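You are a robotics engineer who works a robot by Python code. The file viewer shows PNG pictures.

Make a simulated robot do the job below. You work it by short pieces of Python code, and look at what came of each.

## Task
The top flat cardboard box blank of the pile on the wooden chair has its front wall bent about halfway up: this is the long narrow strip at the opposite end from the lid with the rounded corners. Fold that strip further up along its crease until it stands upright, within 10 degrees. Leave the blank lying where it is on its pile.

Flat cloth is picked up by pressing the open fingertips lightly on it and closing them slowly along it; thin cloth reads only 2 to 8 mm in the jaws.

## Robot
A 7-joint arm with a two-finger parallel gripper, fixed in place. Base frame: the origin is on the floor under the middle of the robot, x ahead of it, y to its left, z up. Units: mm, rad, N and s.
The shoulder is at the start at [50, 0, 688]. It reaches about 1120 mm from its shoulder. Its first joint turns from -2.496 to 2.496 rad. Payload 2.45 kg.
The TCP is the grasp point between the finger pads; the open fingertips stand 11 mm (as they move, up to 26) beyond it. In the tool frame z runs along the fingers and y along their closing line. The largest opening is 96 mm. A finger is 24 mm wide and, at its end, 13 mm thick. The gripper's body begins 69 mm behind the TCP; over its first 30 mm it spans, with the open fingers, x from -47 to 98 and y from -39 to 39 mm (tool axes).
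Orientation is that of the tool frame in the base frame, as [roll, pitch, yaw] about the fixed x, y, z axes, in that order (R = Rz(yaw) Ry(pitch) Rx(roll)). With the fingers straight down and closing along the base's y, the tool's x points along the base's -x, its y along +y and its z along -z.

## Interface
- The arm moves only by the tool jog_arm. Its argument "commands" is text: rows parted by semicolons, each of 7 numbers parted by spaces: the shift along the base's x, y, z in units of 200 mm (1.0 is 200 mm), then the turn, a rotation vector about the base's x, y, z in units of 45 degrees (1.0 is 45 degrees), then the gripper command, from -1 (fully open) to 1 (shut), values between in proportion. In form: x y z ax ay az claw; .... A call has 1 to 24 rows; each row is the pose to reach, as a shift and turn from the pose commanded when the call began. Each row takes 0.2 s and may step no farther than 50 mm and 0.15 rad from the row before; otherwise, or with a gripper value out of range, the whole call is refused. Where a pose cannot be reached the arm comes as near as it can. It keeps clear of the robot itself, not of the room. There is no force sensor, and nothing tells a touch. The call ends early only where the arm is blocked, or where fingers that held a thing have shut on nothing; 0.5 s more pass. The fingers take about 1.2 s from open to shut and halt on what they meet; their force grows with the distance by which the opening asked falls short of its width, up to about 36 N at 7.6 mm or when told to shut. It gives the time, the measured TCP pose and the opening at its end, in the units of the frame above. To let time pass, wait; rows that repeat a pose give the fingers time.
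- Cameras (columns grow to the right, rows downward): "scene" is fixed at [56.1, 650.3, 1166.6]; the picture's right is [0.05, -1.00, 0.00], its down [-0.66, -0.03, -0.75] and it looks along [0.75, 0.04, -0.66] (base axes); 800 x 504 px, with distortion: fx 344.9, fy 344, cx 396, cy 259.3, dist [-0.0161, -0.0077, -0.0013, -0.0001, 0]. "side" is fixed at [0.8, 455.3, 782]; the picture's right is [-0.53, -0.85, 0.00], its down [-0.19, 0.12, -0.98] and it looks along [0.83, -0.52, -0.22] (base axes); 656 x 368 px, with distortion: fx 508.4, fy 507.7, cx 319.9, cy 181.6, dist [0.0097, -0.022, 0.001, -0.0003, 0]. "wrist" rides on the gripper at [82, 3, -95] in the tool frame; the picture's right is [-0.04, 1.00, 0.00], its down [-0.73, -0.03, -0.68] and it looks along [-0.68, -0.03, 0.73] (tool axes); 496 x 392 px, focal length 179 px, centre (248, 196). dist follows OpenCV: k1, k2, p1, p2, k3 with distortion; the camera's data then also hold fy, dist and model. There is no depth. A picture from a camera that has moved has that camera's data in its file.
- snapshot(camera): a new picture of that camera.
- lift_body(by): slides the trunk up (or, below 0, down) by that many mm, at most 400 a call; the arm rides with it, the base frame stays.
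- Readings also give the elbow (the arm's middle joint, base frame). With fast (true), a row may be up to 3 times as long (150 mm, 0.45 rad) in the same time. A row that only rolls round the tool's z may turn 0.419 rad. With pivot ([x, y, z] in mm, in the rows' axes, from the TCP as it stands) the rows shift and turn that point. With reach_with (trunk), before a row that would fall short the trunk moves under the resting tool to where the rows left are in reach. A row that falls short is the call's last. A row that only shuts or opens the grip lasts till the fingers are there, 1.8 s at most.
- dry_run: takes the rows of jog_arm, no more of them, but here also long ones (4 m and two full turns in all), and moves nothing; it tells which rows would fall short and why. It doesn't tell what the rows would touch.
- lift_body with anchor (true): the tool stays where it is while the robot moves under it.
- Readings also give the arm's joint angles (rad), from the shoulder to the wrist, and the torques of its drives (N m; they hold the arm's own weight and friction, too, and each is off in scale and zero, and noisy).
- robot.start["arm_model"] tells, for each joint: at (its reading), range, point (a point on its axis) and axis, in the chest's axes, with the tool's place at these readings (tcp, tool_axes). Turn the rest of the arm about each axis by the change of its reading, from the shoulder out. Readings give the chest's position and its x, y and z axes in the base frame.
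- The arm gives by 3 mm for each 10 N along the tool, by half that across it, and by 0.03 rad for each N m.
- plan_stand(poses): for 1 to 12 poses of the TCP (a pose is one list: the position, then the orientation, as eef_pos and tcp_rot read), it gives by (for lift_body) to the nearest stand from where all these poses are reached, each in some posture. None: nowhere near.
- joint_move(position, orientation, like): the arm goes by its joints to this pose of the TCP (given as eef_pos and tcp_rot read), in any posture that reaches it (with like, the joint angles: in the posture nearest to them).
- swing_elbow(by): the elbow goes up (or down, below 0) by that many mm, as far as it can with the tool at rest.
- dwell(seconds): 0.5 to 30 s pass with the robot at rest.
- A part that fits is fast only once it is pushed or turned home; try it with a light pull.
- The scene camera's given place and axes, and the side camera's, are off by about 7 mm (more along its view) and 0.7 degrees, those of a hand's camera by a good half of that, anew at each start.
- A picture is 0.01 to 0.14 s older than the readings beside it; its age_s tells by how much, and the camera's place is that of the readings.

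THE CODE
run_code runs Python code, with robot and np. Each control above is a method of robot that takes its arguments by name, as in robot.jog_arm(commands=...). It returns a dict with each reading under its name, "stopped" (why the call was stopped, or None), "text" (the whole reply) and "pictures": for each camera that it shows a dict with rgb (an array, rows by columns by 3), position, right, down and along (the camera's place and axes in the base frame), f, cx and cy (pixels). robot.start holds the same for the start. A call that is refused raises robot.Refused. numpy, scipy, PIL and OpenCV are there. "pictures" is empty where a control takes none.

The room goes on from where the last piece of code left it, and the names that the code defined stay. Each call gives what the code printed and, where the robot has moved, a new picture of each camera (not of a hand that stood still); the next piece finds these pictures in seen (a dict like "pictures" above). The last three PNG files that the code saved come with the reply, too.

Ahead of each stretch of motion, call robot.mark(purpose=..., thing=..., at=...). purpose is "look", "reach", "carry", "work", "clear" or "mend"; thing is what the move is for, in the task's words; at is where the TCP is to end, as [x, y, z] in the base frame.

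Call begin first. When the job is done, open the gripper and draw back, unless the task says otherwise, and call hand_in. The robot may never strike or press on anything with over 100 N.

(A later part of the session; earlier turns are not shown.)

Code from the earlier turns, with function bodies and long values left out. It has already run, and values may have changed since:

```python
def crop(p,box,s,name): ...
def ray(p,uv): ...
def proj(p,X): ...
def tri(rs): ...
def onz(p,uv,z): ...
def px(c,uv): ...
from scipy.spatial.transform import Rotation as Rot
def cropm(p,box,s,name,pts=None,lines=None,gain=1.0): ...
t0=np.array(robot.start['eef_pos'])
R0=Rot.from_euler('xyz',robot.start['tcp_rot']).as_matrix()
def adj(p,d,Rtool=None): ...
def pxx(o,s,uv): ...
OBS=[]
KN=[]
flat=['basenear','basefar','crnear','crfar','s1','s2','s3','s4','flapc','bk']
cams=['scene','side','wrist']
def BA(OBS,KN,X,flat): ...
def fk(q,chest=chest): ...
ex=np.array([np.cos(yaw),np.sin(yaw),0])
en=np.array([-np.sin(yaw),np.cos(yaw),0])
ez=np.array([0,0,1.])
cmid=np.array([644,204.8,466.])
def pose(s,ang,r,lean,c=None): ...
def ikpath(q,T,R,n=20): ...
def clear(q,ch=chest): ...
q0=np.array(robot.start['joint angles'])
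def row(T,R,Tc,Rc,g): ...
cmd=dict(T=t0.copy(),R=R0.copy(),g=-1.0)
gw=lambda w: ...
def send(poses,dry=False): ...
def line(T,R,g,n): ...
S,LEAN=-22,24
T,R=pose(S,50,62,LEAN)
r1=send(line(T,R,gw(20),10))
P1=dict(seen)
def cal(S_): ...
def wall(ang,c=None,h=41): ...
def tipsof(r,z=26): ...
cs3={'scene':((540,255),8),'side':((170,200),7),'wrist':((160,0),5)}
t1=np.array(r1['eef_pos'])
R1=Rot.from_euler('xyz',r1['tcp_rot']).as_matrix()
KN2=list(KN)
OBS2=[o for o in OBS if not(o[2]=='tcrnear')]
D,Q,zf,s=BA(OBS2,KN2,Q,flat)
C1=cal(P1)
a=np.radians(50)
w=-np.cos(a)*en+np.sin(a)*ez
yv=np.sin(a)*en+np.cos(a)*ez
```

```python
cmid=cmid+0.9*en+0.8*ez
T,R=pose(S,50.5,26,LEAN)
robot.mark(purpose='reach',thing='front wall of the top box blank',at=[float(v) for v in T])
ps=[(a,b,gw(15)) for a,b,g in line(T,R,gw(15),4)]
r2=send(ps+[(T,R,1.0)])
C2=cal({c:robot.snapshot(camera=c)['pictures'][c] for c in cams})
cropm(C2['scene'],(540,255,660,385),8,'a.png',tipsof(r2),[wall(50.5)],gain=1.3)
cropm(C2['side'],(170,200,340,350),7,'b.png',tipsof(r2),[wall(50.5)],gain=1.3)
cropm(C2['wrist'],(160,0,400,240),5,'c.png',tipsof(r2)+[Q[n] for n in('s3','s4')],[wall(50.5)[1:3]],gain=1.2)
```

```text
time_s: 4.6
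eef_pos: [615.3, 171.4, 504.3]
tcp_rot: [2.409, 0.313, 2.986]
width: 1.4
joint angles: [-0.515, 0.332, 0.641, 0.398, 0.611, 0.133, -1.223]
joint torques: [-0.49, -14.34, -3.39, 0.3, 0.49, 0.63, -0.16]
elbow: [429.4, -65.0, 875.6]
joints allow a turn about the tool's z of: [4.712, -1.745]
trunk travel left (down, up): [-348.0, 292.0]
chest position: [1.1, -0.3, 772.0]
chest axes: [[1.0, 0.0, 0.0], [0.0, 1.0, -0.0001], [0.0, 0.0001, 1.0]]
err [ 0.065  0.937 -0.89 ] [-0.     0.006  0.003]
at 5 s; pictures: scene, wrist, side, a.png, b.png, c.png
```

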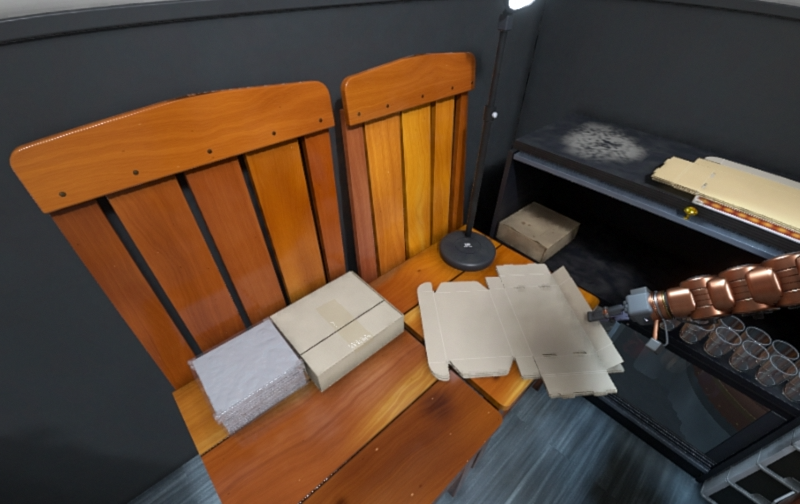

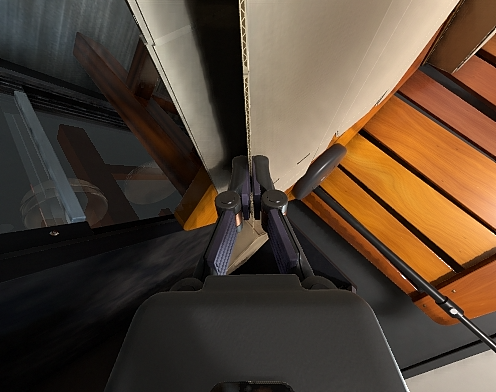

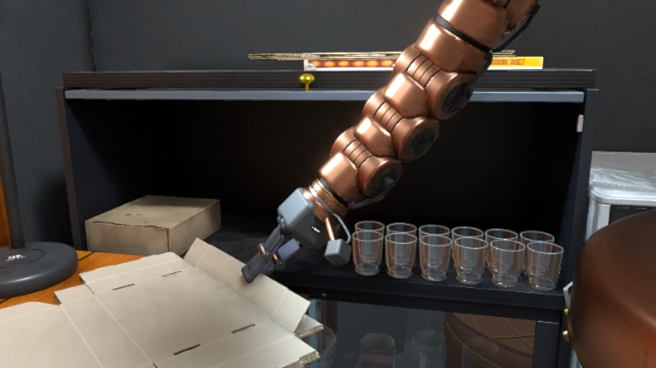

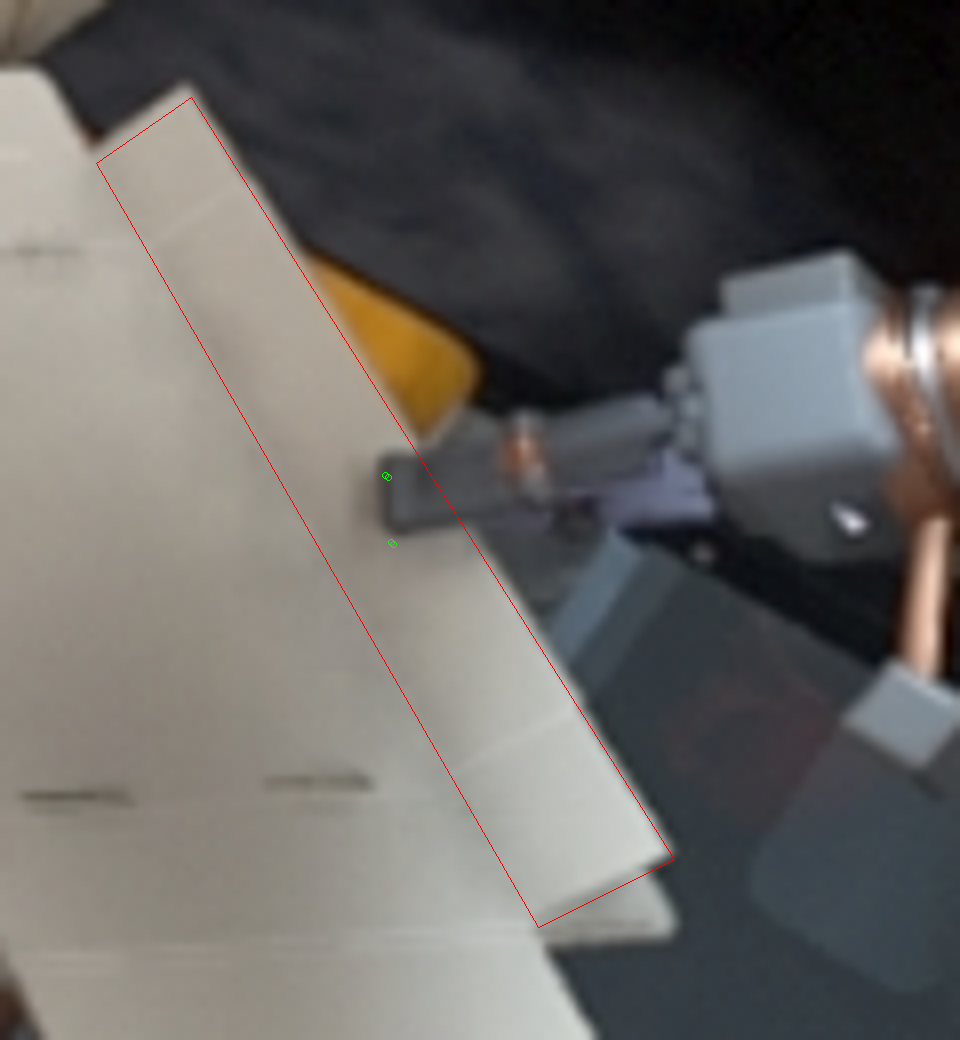

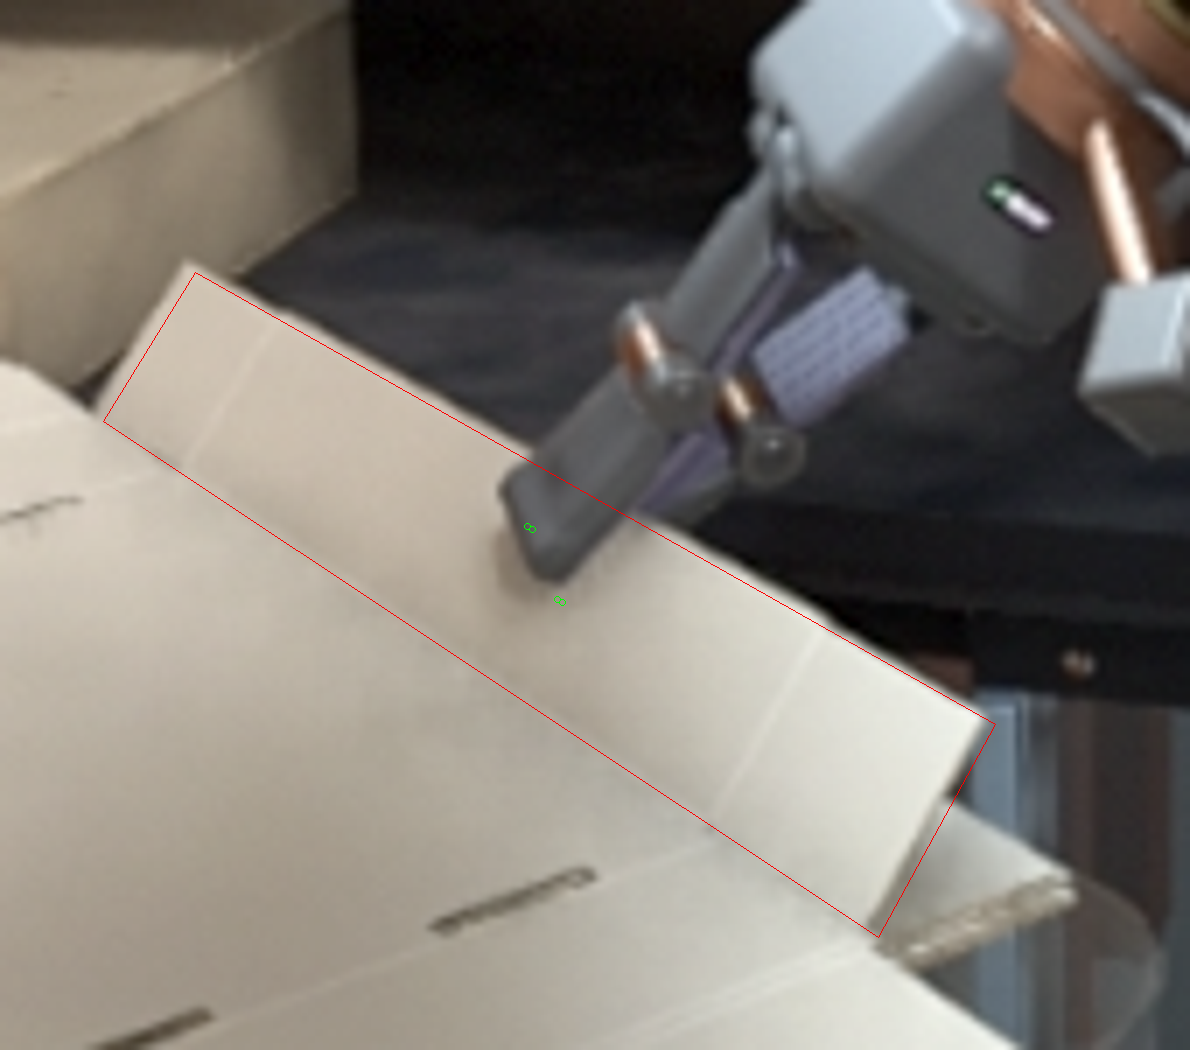

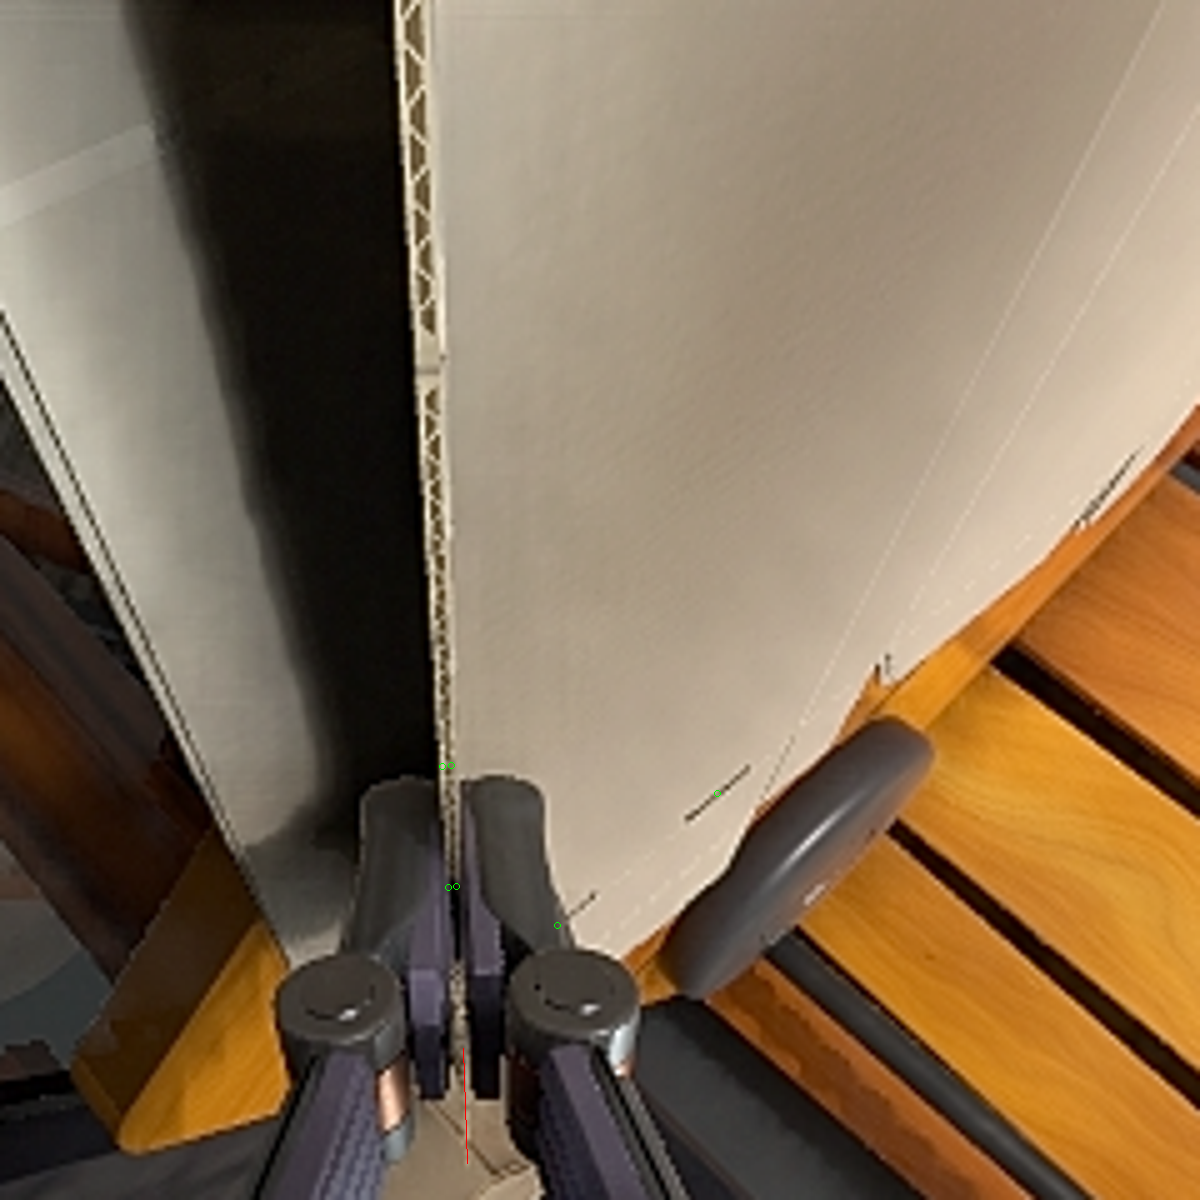

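```python
def arc(a0,a1,n,r=26,g=1.0):
    out=[]
    for k in range(1,n+1):
        t=k/n;e=0.5*t+0.5*(3*t*t-2*t**3)
        out.append((*pose(S,a0+(a1-a0)*e,r,LEAN),g))
    return out
ps=arc(50.5,108,14)
d=robot.dry_run(commands=';'.join(row(T,R,cmd['T'],cmd['R'],g) for T,R,g in ps))['text'];print(d)
def show(r,ang):
    Cc=cal({c:robot.snapshot(camera=c)['pictures'][c] for c in cams})
    cc=cmid+3*ex
    cropm(Cc['scene'],(530,250,650,390),7,'a.png',[Q[n] for n in('s1','s2','s3')],[wall(ang,cc)],gain=1.1)
    cropm(Cc['side'],(140,200,340,360),6,'b.png',[Q[n] for n in('s1','s2','s3')],[wall(ang,cc)],gain=1.1)
    cropm(Cc['wrist'],(130,0,400,240),4,'c.png',[Q[n] for n in('s3','s4')],gain=1.1)
    return Cc
if 'every row is in reach' in d:
    robot.mark(purpose='work',thing='front wall of the top box blank',at=[float(v) for v in ps[-1][0]])
    r3=send(ps);C3=show(r3,108)
```

```text
every row is in reach
time_s: 7.7
eef_pos: [610.6, 216.5, 515.1]
tcp_rot: [-2.797, 0.391, -2.889]
width: 1.4
joint angles: [-0.689, 0.339, 0.14, 0.417, 1.721, -0.185, -1.6]
joint torques: [-0.08, -16.21, -0.63, 1.04, -0.41, -0.66, -0.05]
elbow: [420.1, 219.0, 943.4]
joints allow a turn about the tool's z of: [4.887, -1.396]
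trunk travel left (down, up): [-348.0, 292.0]
chest position: [0.8, 0.2, 774.3]
chest axes: [[1.0, -0.0001, 0.0], [0.0001, 1.0, -0.0003], [0.0, 0.0003, 1.0]]
err [ 0.851 -0.663  0.983] [-0.004  0.005 -0.002]
at 8 s; pictures: scene, wrist, side, a.png, b.png, c.png
```

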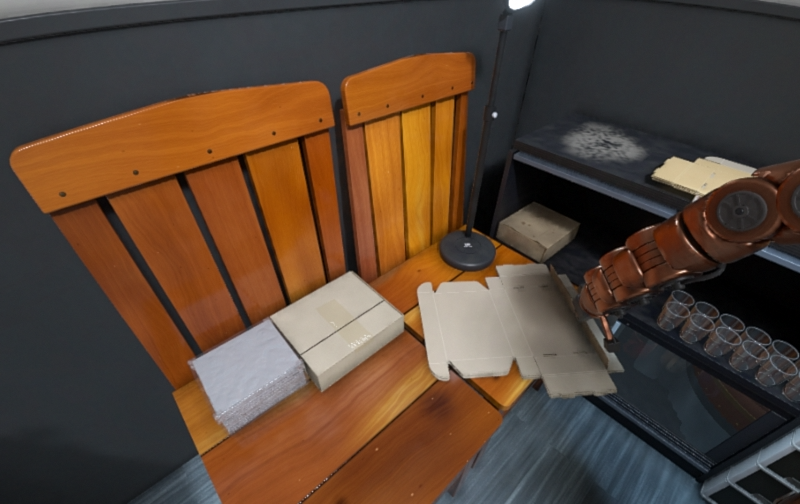

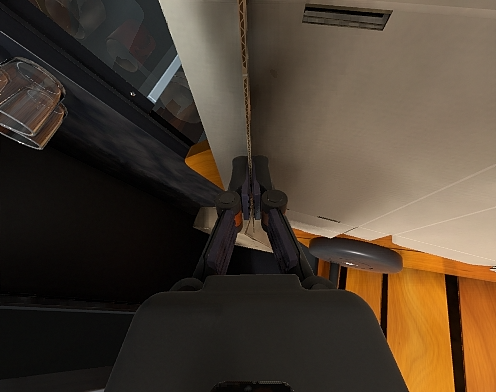

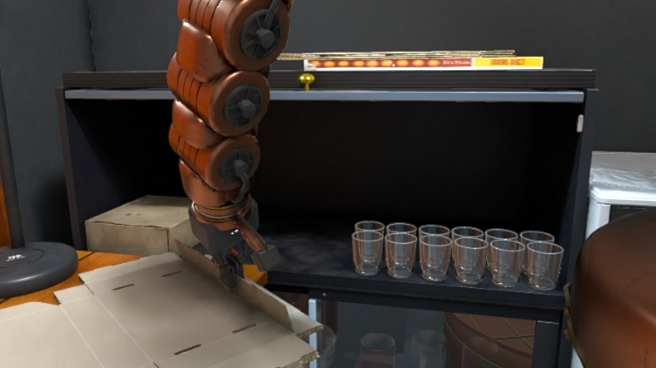

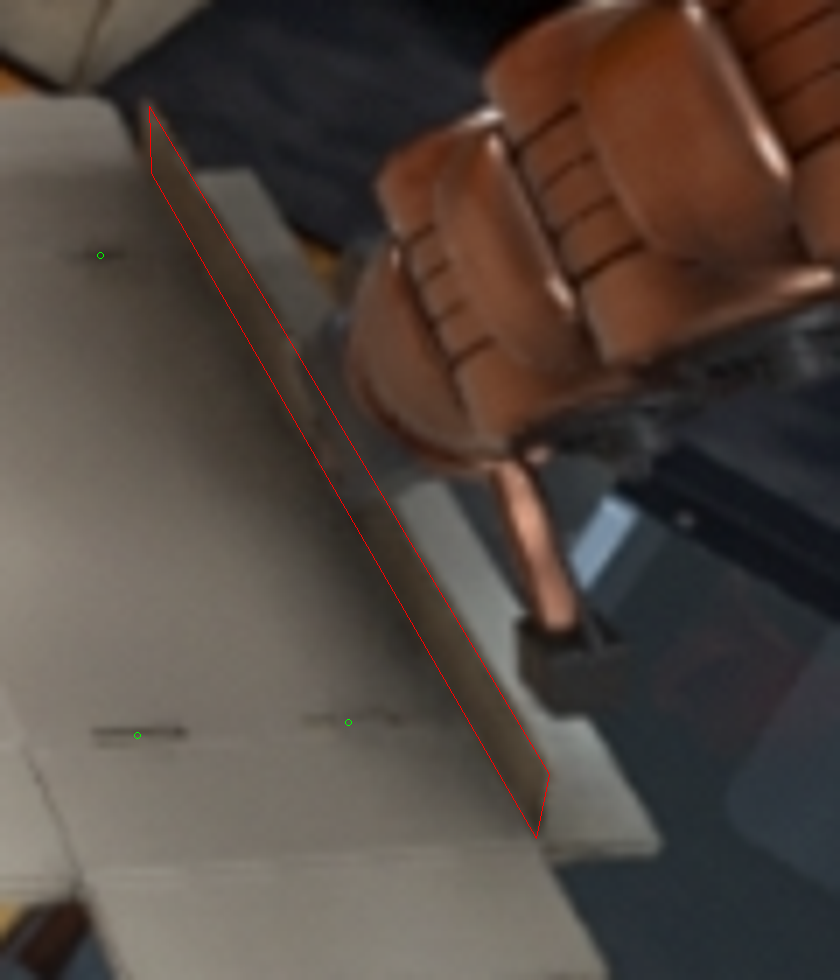

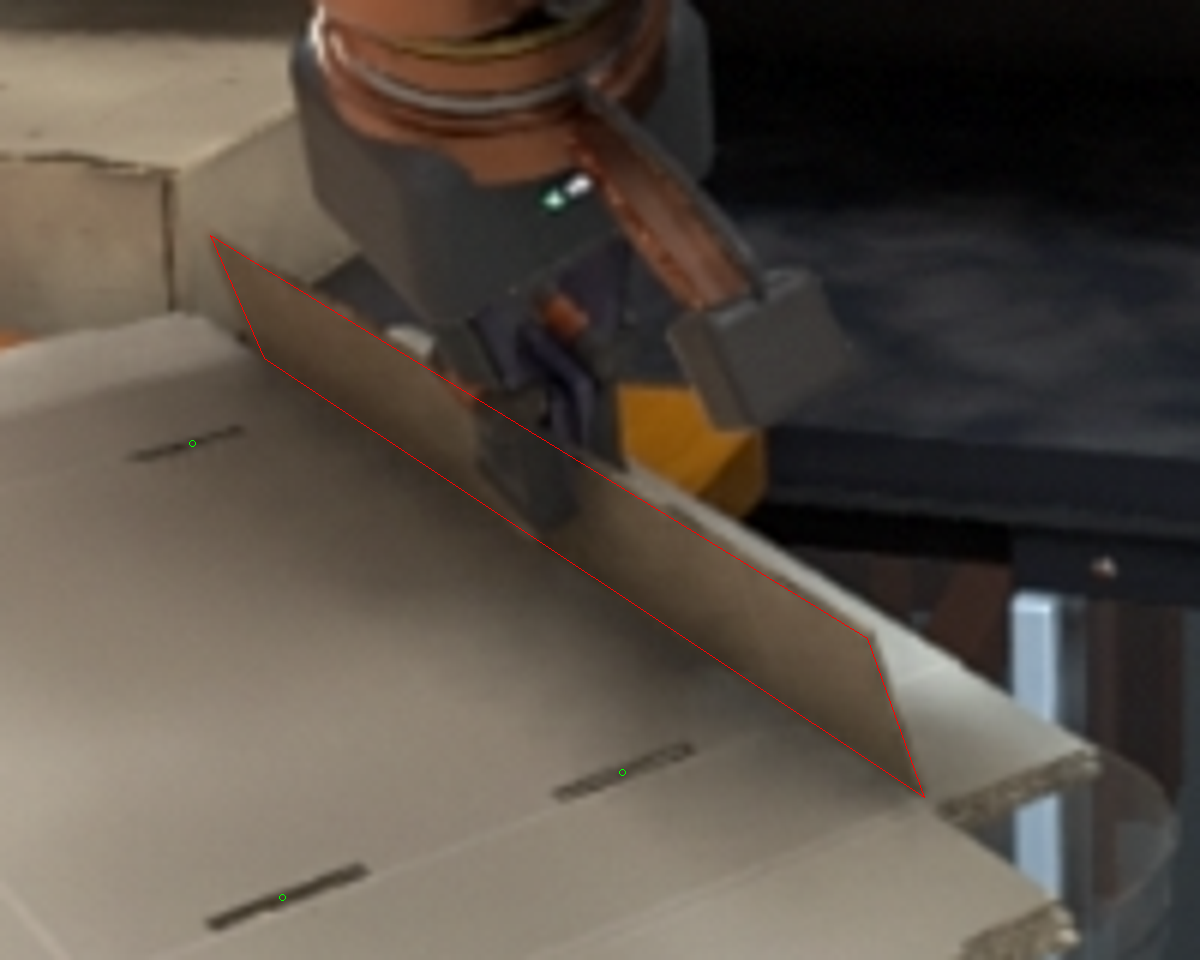

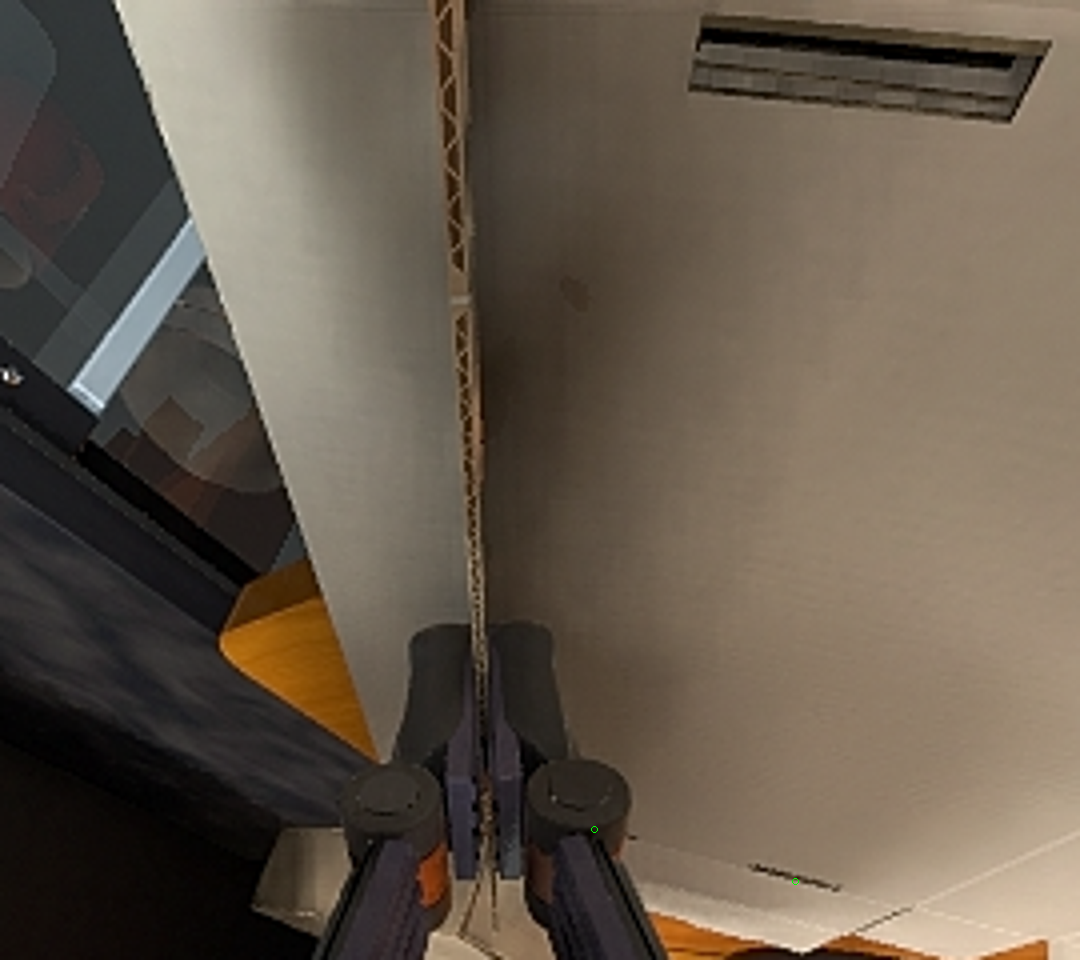

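```python
robot.mark(purpose='clear',thing='front wall of the top box blank',at=[float(v) for v in cmd['T']])
r4=send([(cmd['T'],cmd['R'],gw(46))]);C4=show(r4,90)
```

```text
time_s: 8.7
eef_pos: [610.6, 216.3, 513.9]
tcp_rot: [-2.8, 0.394, -2.888]
width: 46.0
joint angles: [-0.689, 0.34, 0.138, 0.417, 1.717, -0.185, -1.597]
joint torques: [-0.45, -18.68, -1.53, -1.83, -0.58, -0.31, -0.12]
elbow: [420.6, 221.9, 942.8]
joints allow a turn about the tool's z of: [4.887, -1.396]
trunk travel left (down, up): [-348.0, 292.0]
chest position: [0.8, 0.1, 774.3]
chest axes: [[1.0, 0.0, 0.0], [0.0, 1.0, -0.0002], [0.0, 0.0002, 1.0]]
err [ 0.851 -0.863 -0.217] [-0.001  0.003 -0.   ]
at 9 s; pictures: scene, wrist, side, a.png, b.png, c.png
```

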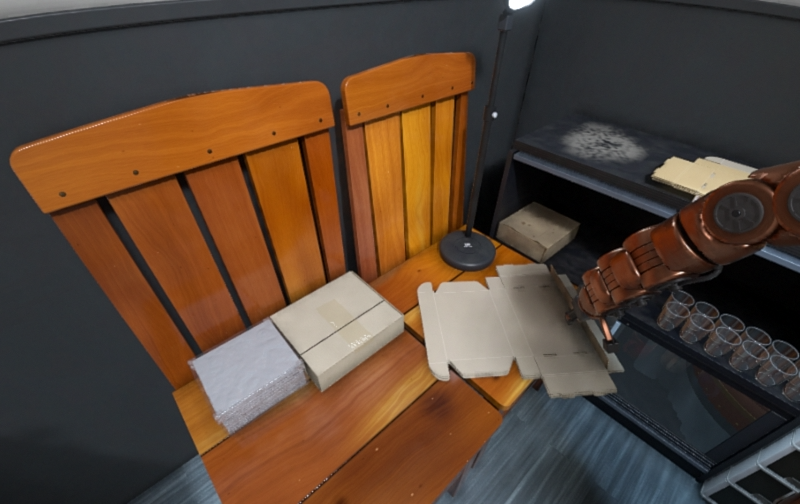

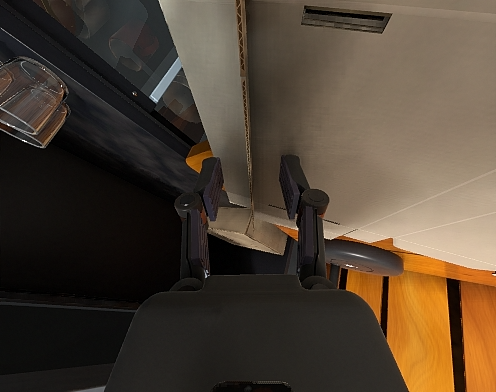

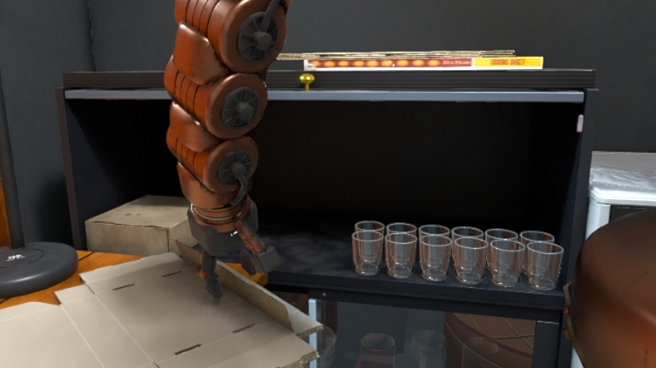

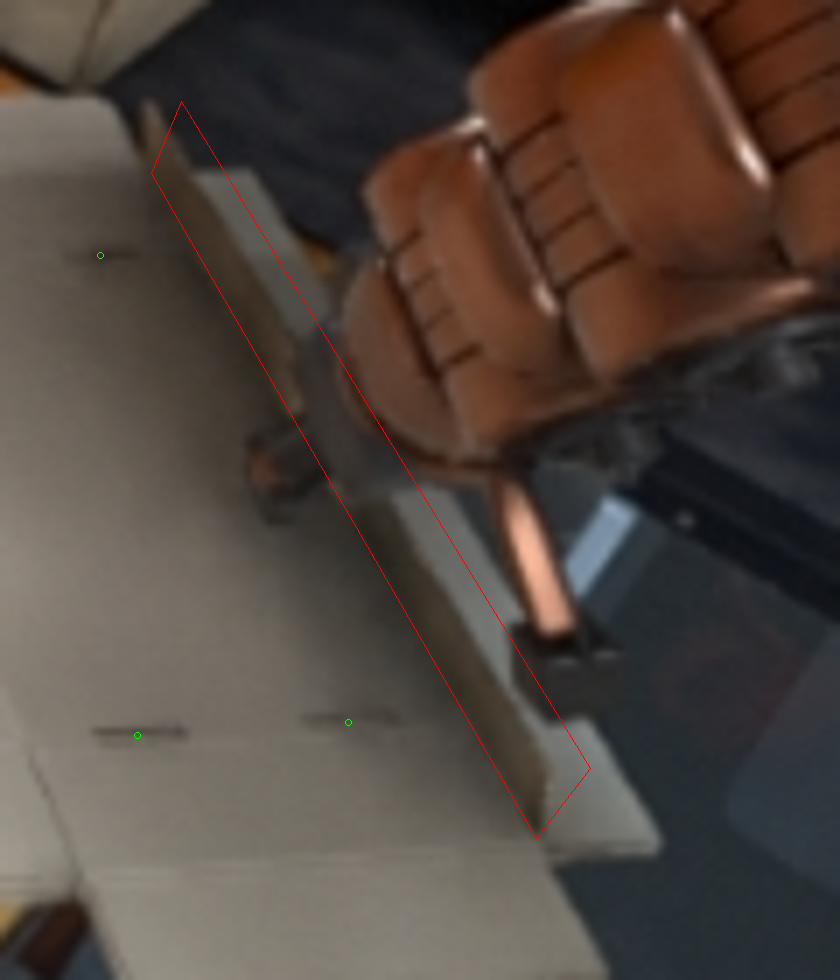

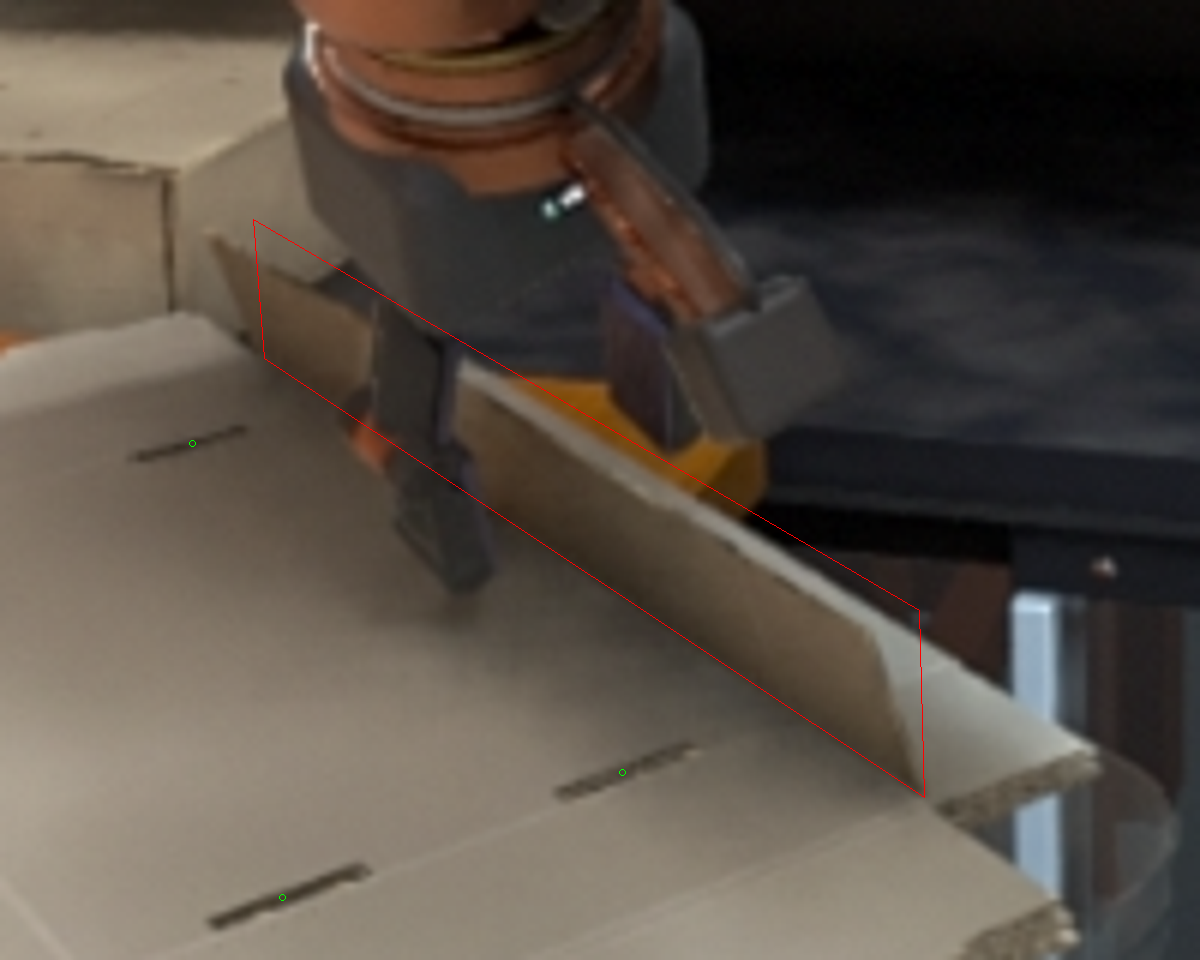

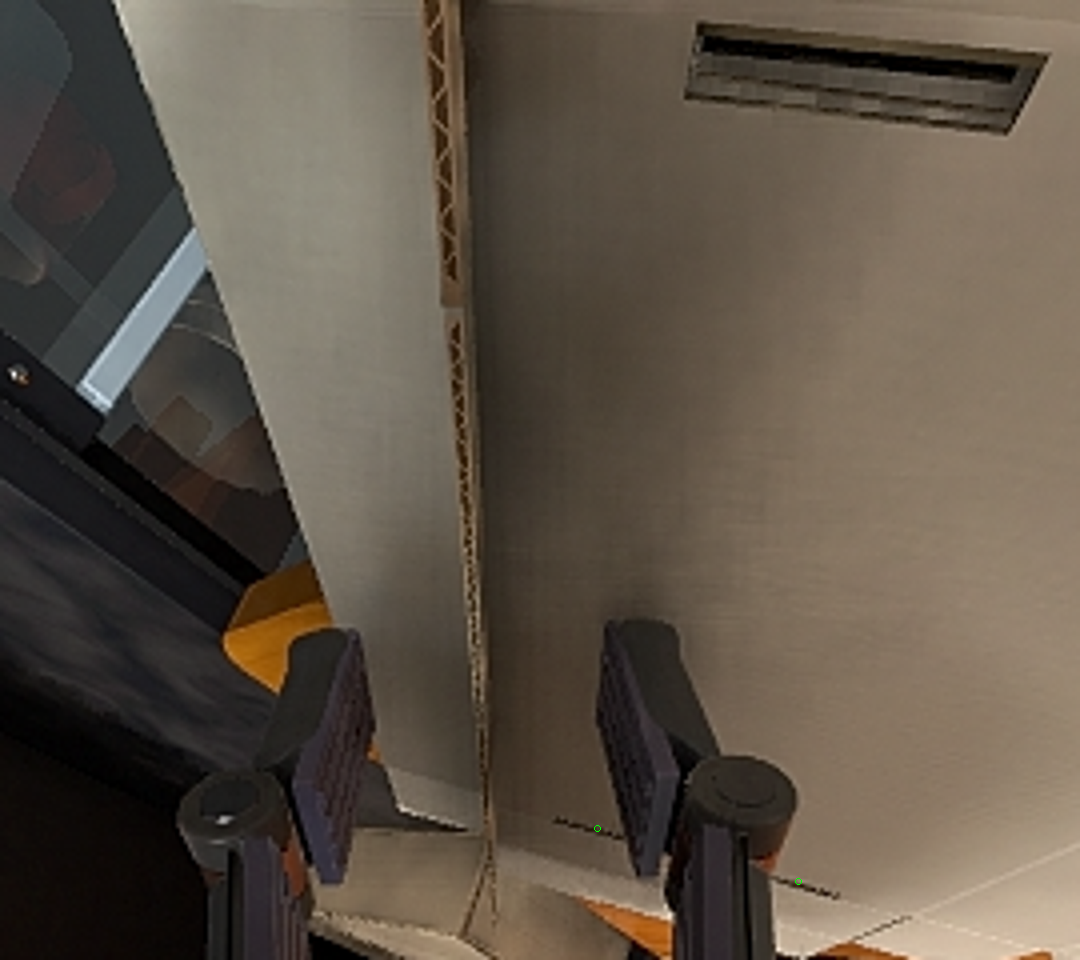

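```python
import time
time.sleep(2)
sn=robot.snapshot(camera='wrist');print(sn.get('time_s'))
a=np.array(C4['wrist']['rgb']).astype(float);b=np.array(sn['pictures']['wrist']['rgb']).astype(float)
for im in (np.array(seen['wrist']['rgb']).astype(float),a,b): print(im[5:40,232:250,2].mean(0).round())
```

```text
None
[94. 96. 95. 91. 83. 60. 42. 24. 26. 50. 62. 52. 55. 57. 26. 21. 26. 29.]
[92. 93. 92. 89. 81. 59. 41. 24. 25. 49. 61. 50. 54. 56. 25. 21. 26. 28.]
[90. 91. 90. 87. 79. 57. 40. 23. 25. 47. 59. 49. 52. 54. 24. 20. 24. 28.]
at 9 s; pictures: none, as the robot has not moved
```

```python
ps=arc(108,90,5)
robot.mark(purpose='mend',thing='front wall of the top box blank',at=[float(v) for v in ps[-1][0]])
r5=send([(cmd['T'],cmd['R'],1.0)]+ps);C5=show(r5,90)
```

```text
time_s: 11.4
eef_pos: [611.7, 201.6, 516.5]
tcp_rot: [-3.138, 0.417, -3.022]
width: 1.8
joint angles: [-0.471, 0.311, 0.11, 0.463, 1.218, -0.068, -1.103]
joint torques: [-1.26, -18.23, -1.48, -2.02, -0.15, -0.1, -0.18]
elbow: [439.6, 142.9, 962.1]
joints allow a turn about the tool's z of: [4.712, -5.585]
trunk travel left (down, up): [-348.0, 292.0]
chest position: [-0.8, -0.2, 772.7]
chest axes: [[1.0, 0.0001, 0.0], [-0.0001, 1.0, -0.0001], [0.0, 0.0001, 1.0]]
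err [ 0.158 -0.293 -0.052] [-0.003  0.001  0.001]
at 11 s; pictures: scene, wrist, side, a.png, b.png, c.png
```

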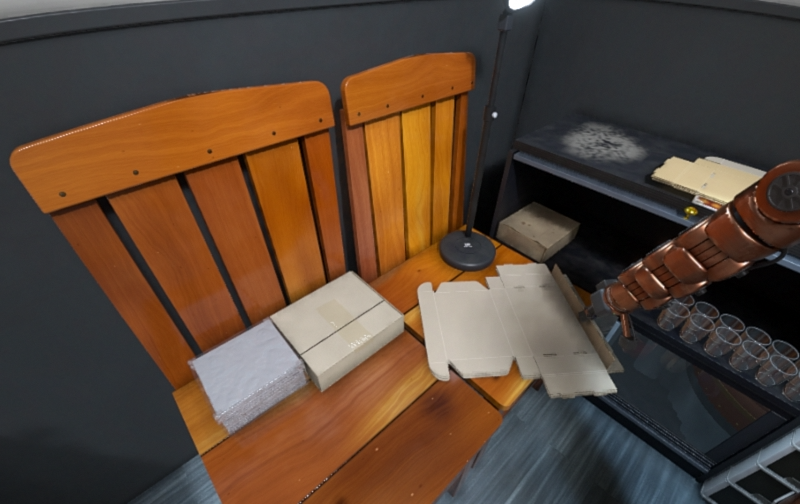

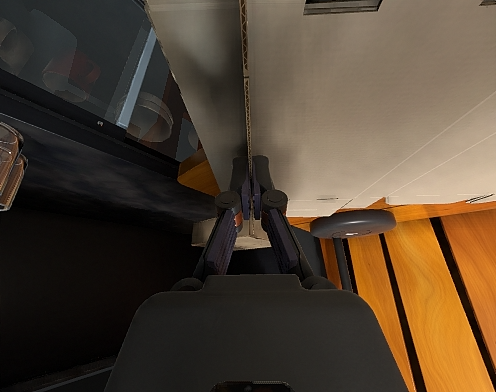

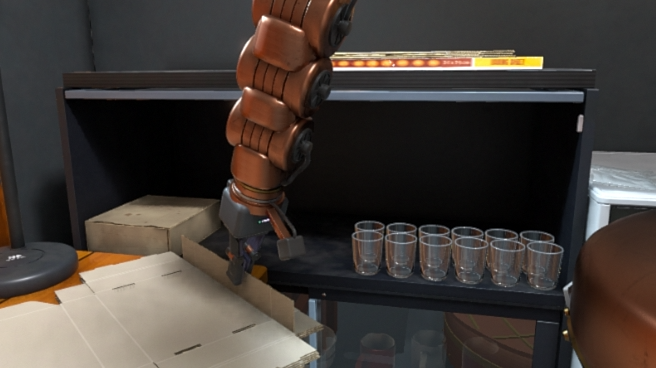

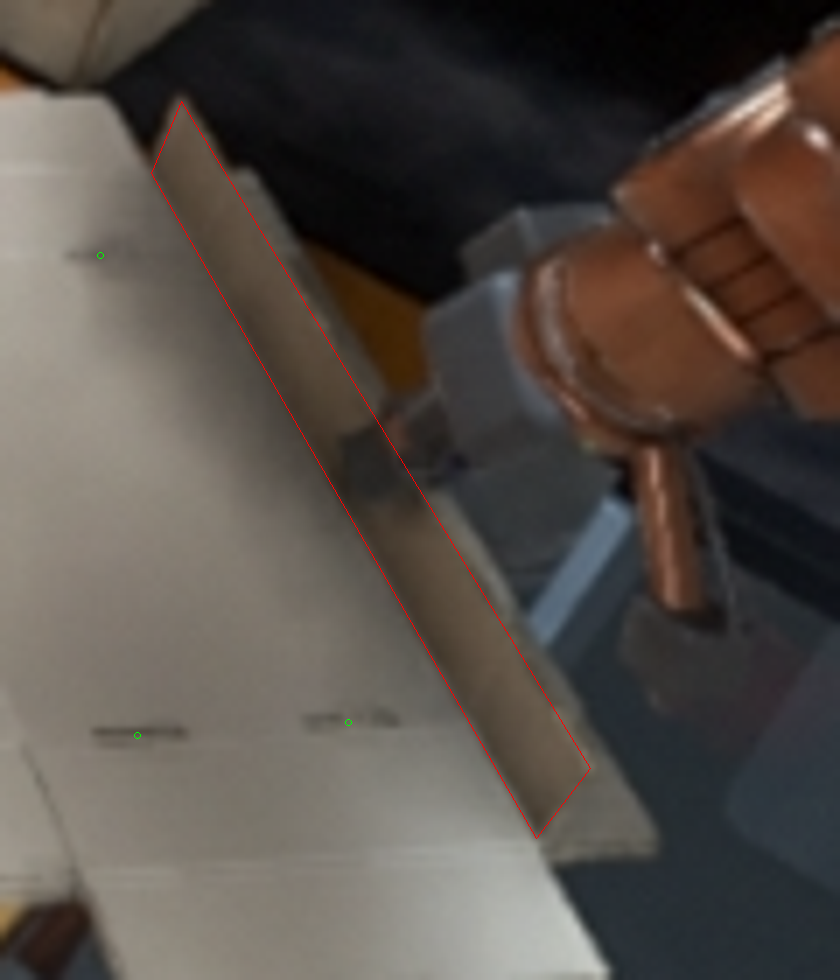

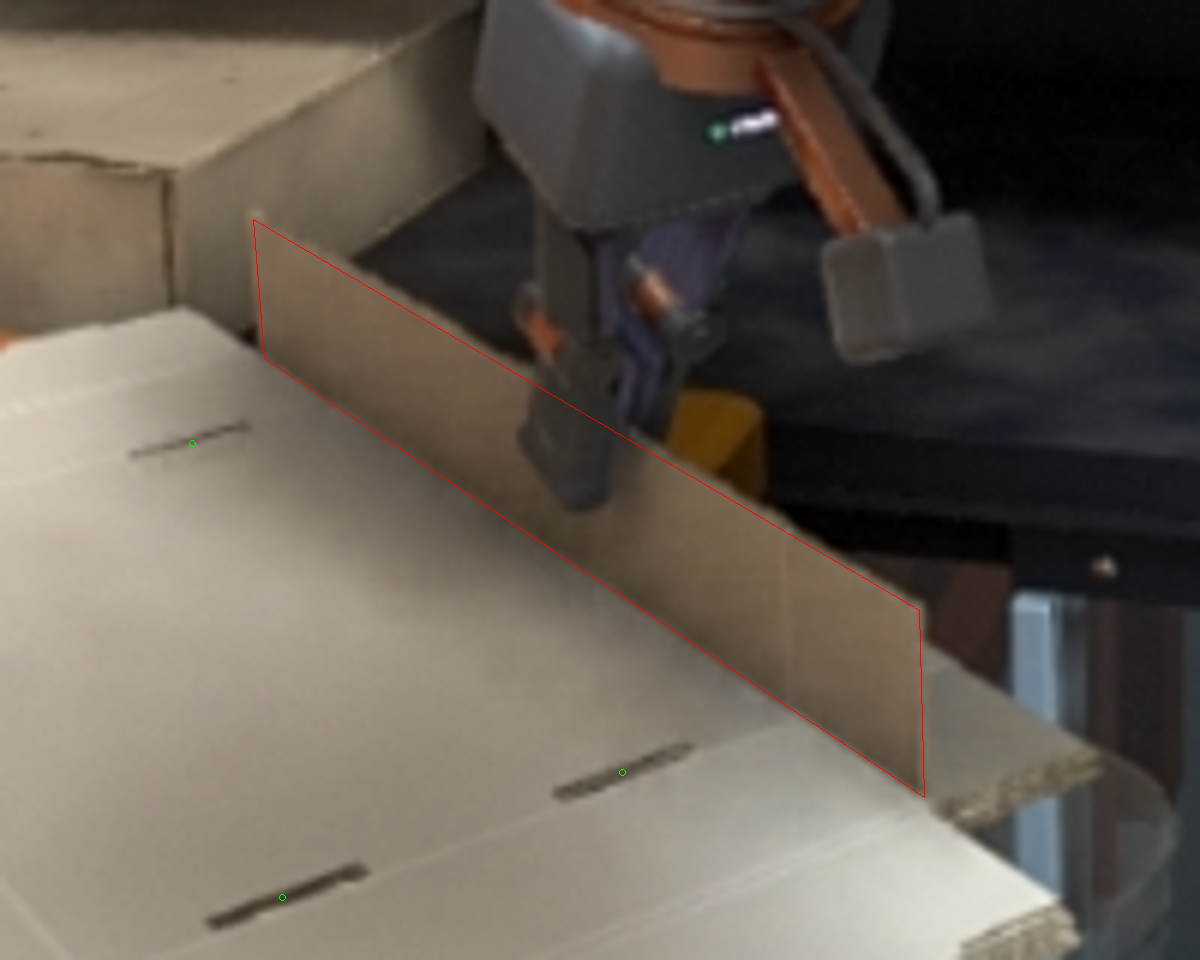

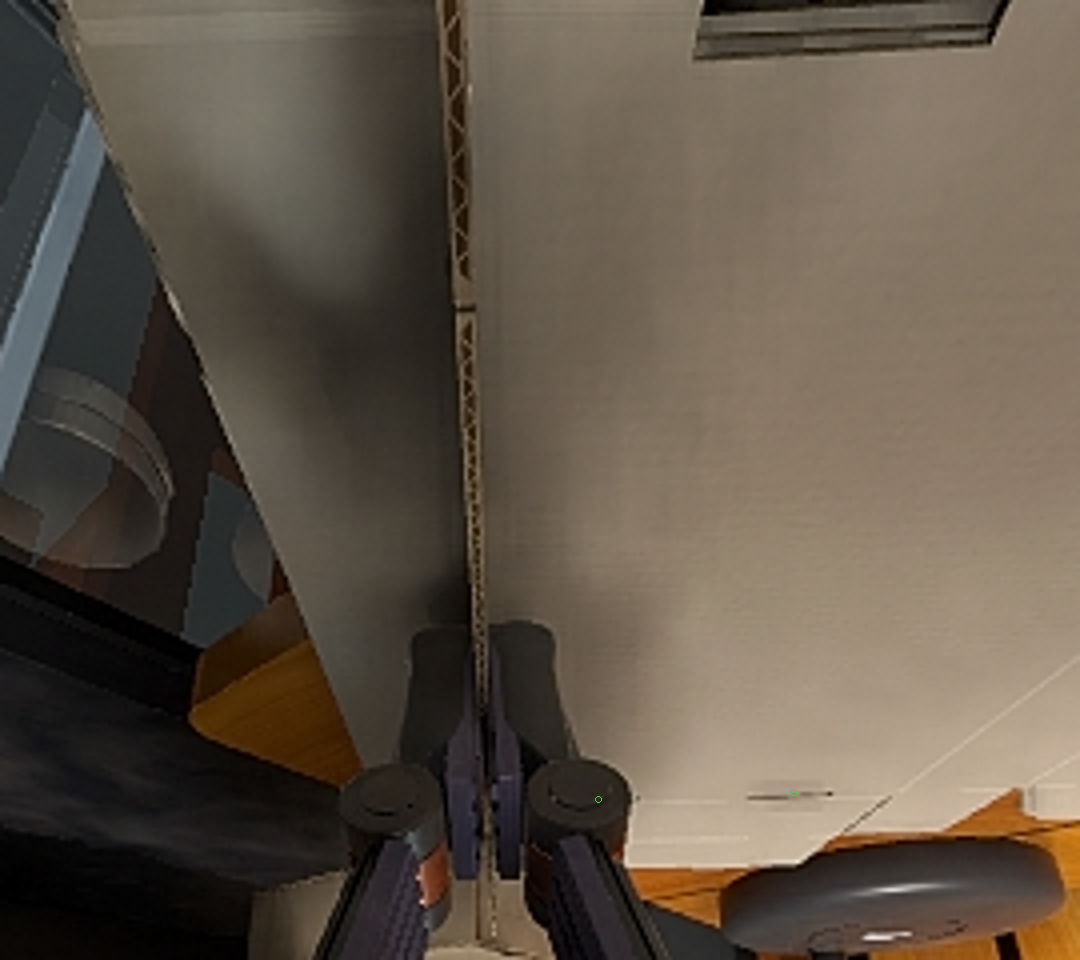

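```python
T=cmd['T']-125*cmd['R'][:,2];R=cmd['R']
robot.mark(purpose='clear',thing='front wall of the top box blank',at=[float(v) for v in T])
ps=[(cmd['T'],R,gw(24))];cmd['g']=gw(24)
ps+=line(T,R,-1.0,6)
r6=send(ps);C6=show(r6,90)
```

```text
time_s: 13.7
eef_pos: [560.9, 196.7, 631.0]
tcp_rot: [3.141, 0.42, -3.023]
width: 95.9
joint angles: [-0.503, 0.194, 0.154, 0.52, 1.639, -0.106, -1.557]
joint torques: [-0.88, -16.7, -1.66, -1.98, -0.33, 0.33, -0.11]
elbow: [378.6, 112.0, 1065.1]
joints allow a turn about the tool's z of: [5.411, -1.396]
trunk travel left (down, up): [-348.0, 292.0]
chest position: [0.9, 0.7, 774.0]
chest axes: [[1.0, -0.0001, -0.0001], [0.0001, 1.0, -0.0002], [0.0001, 0.0002, 1.0]]
err [-0.147  0.738  0.255] [ 0.001 -0.001  0.002]
at 14 s; pictures: scene, wrist, side, a.png, b.png, c.png
```

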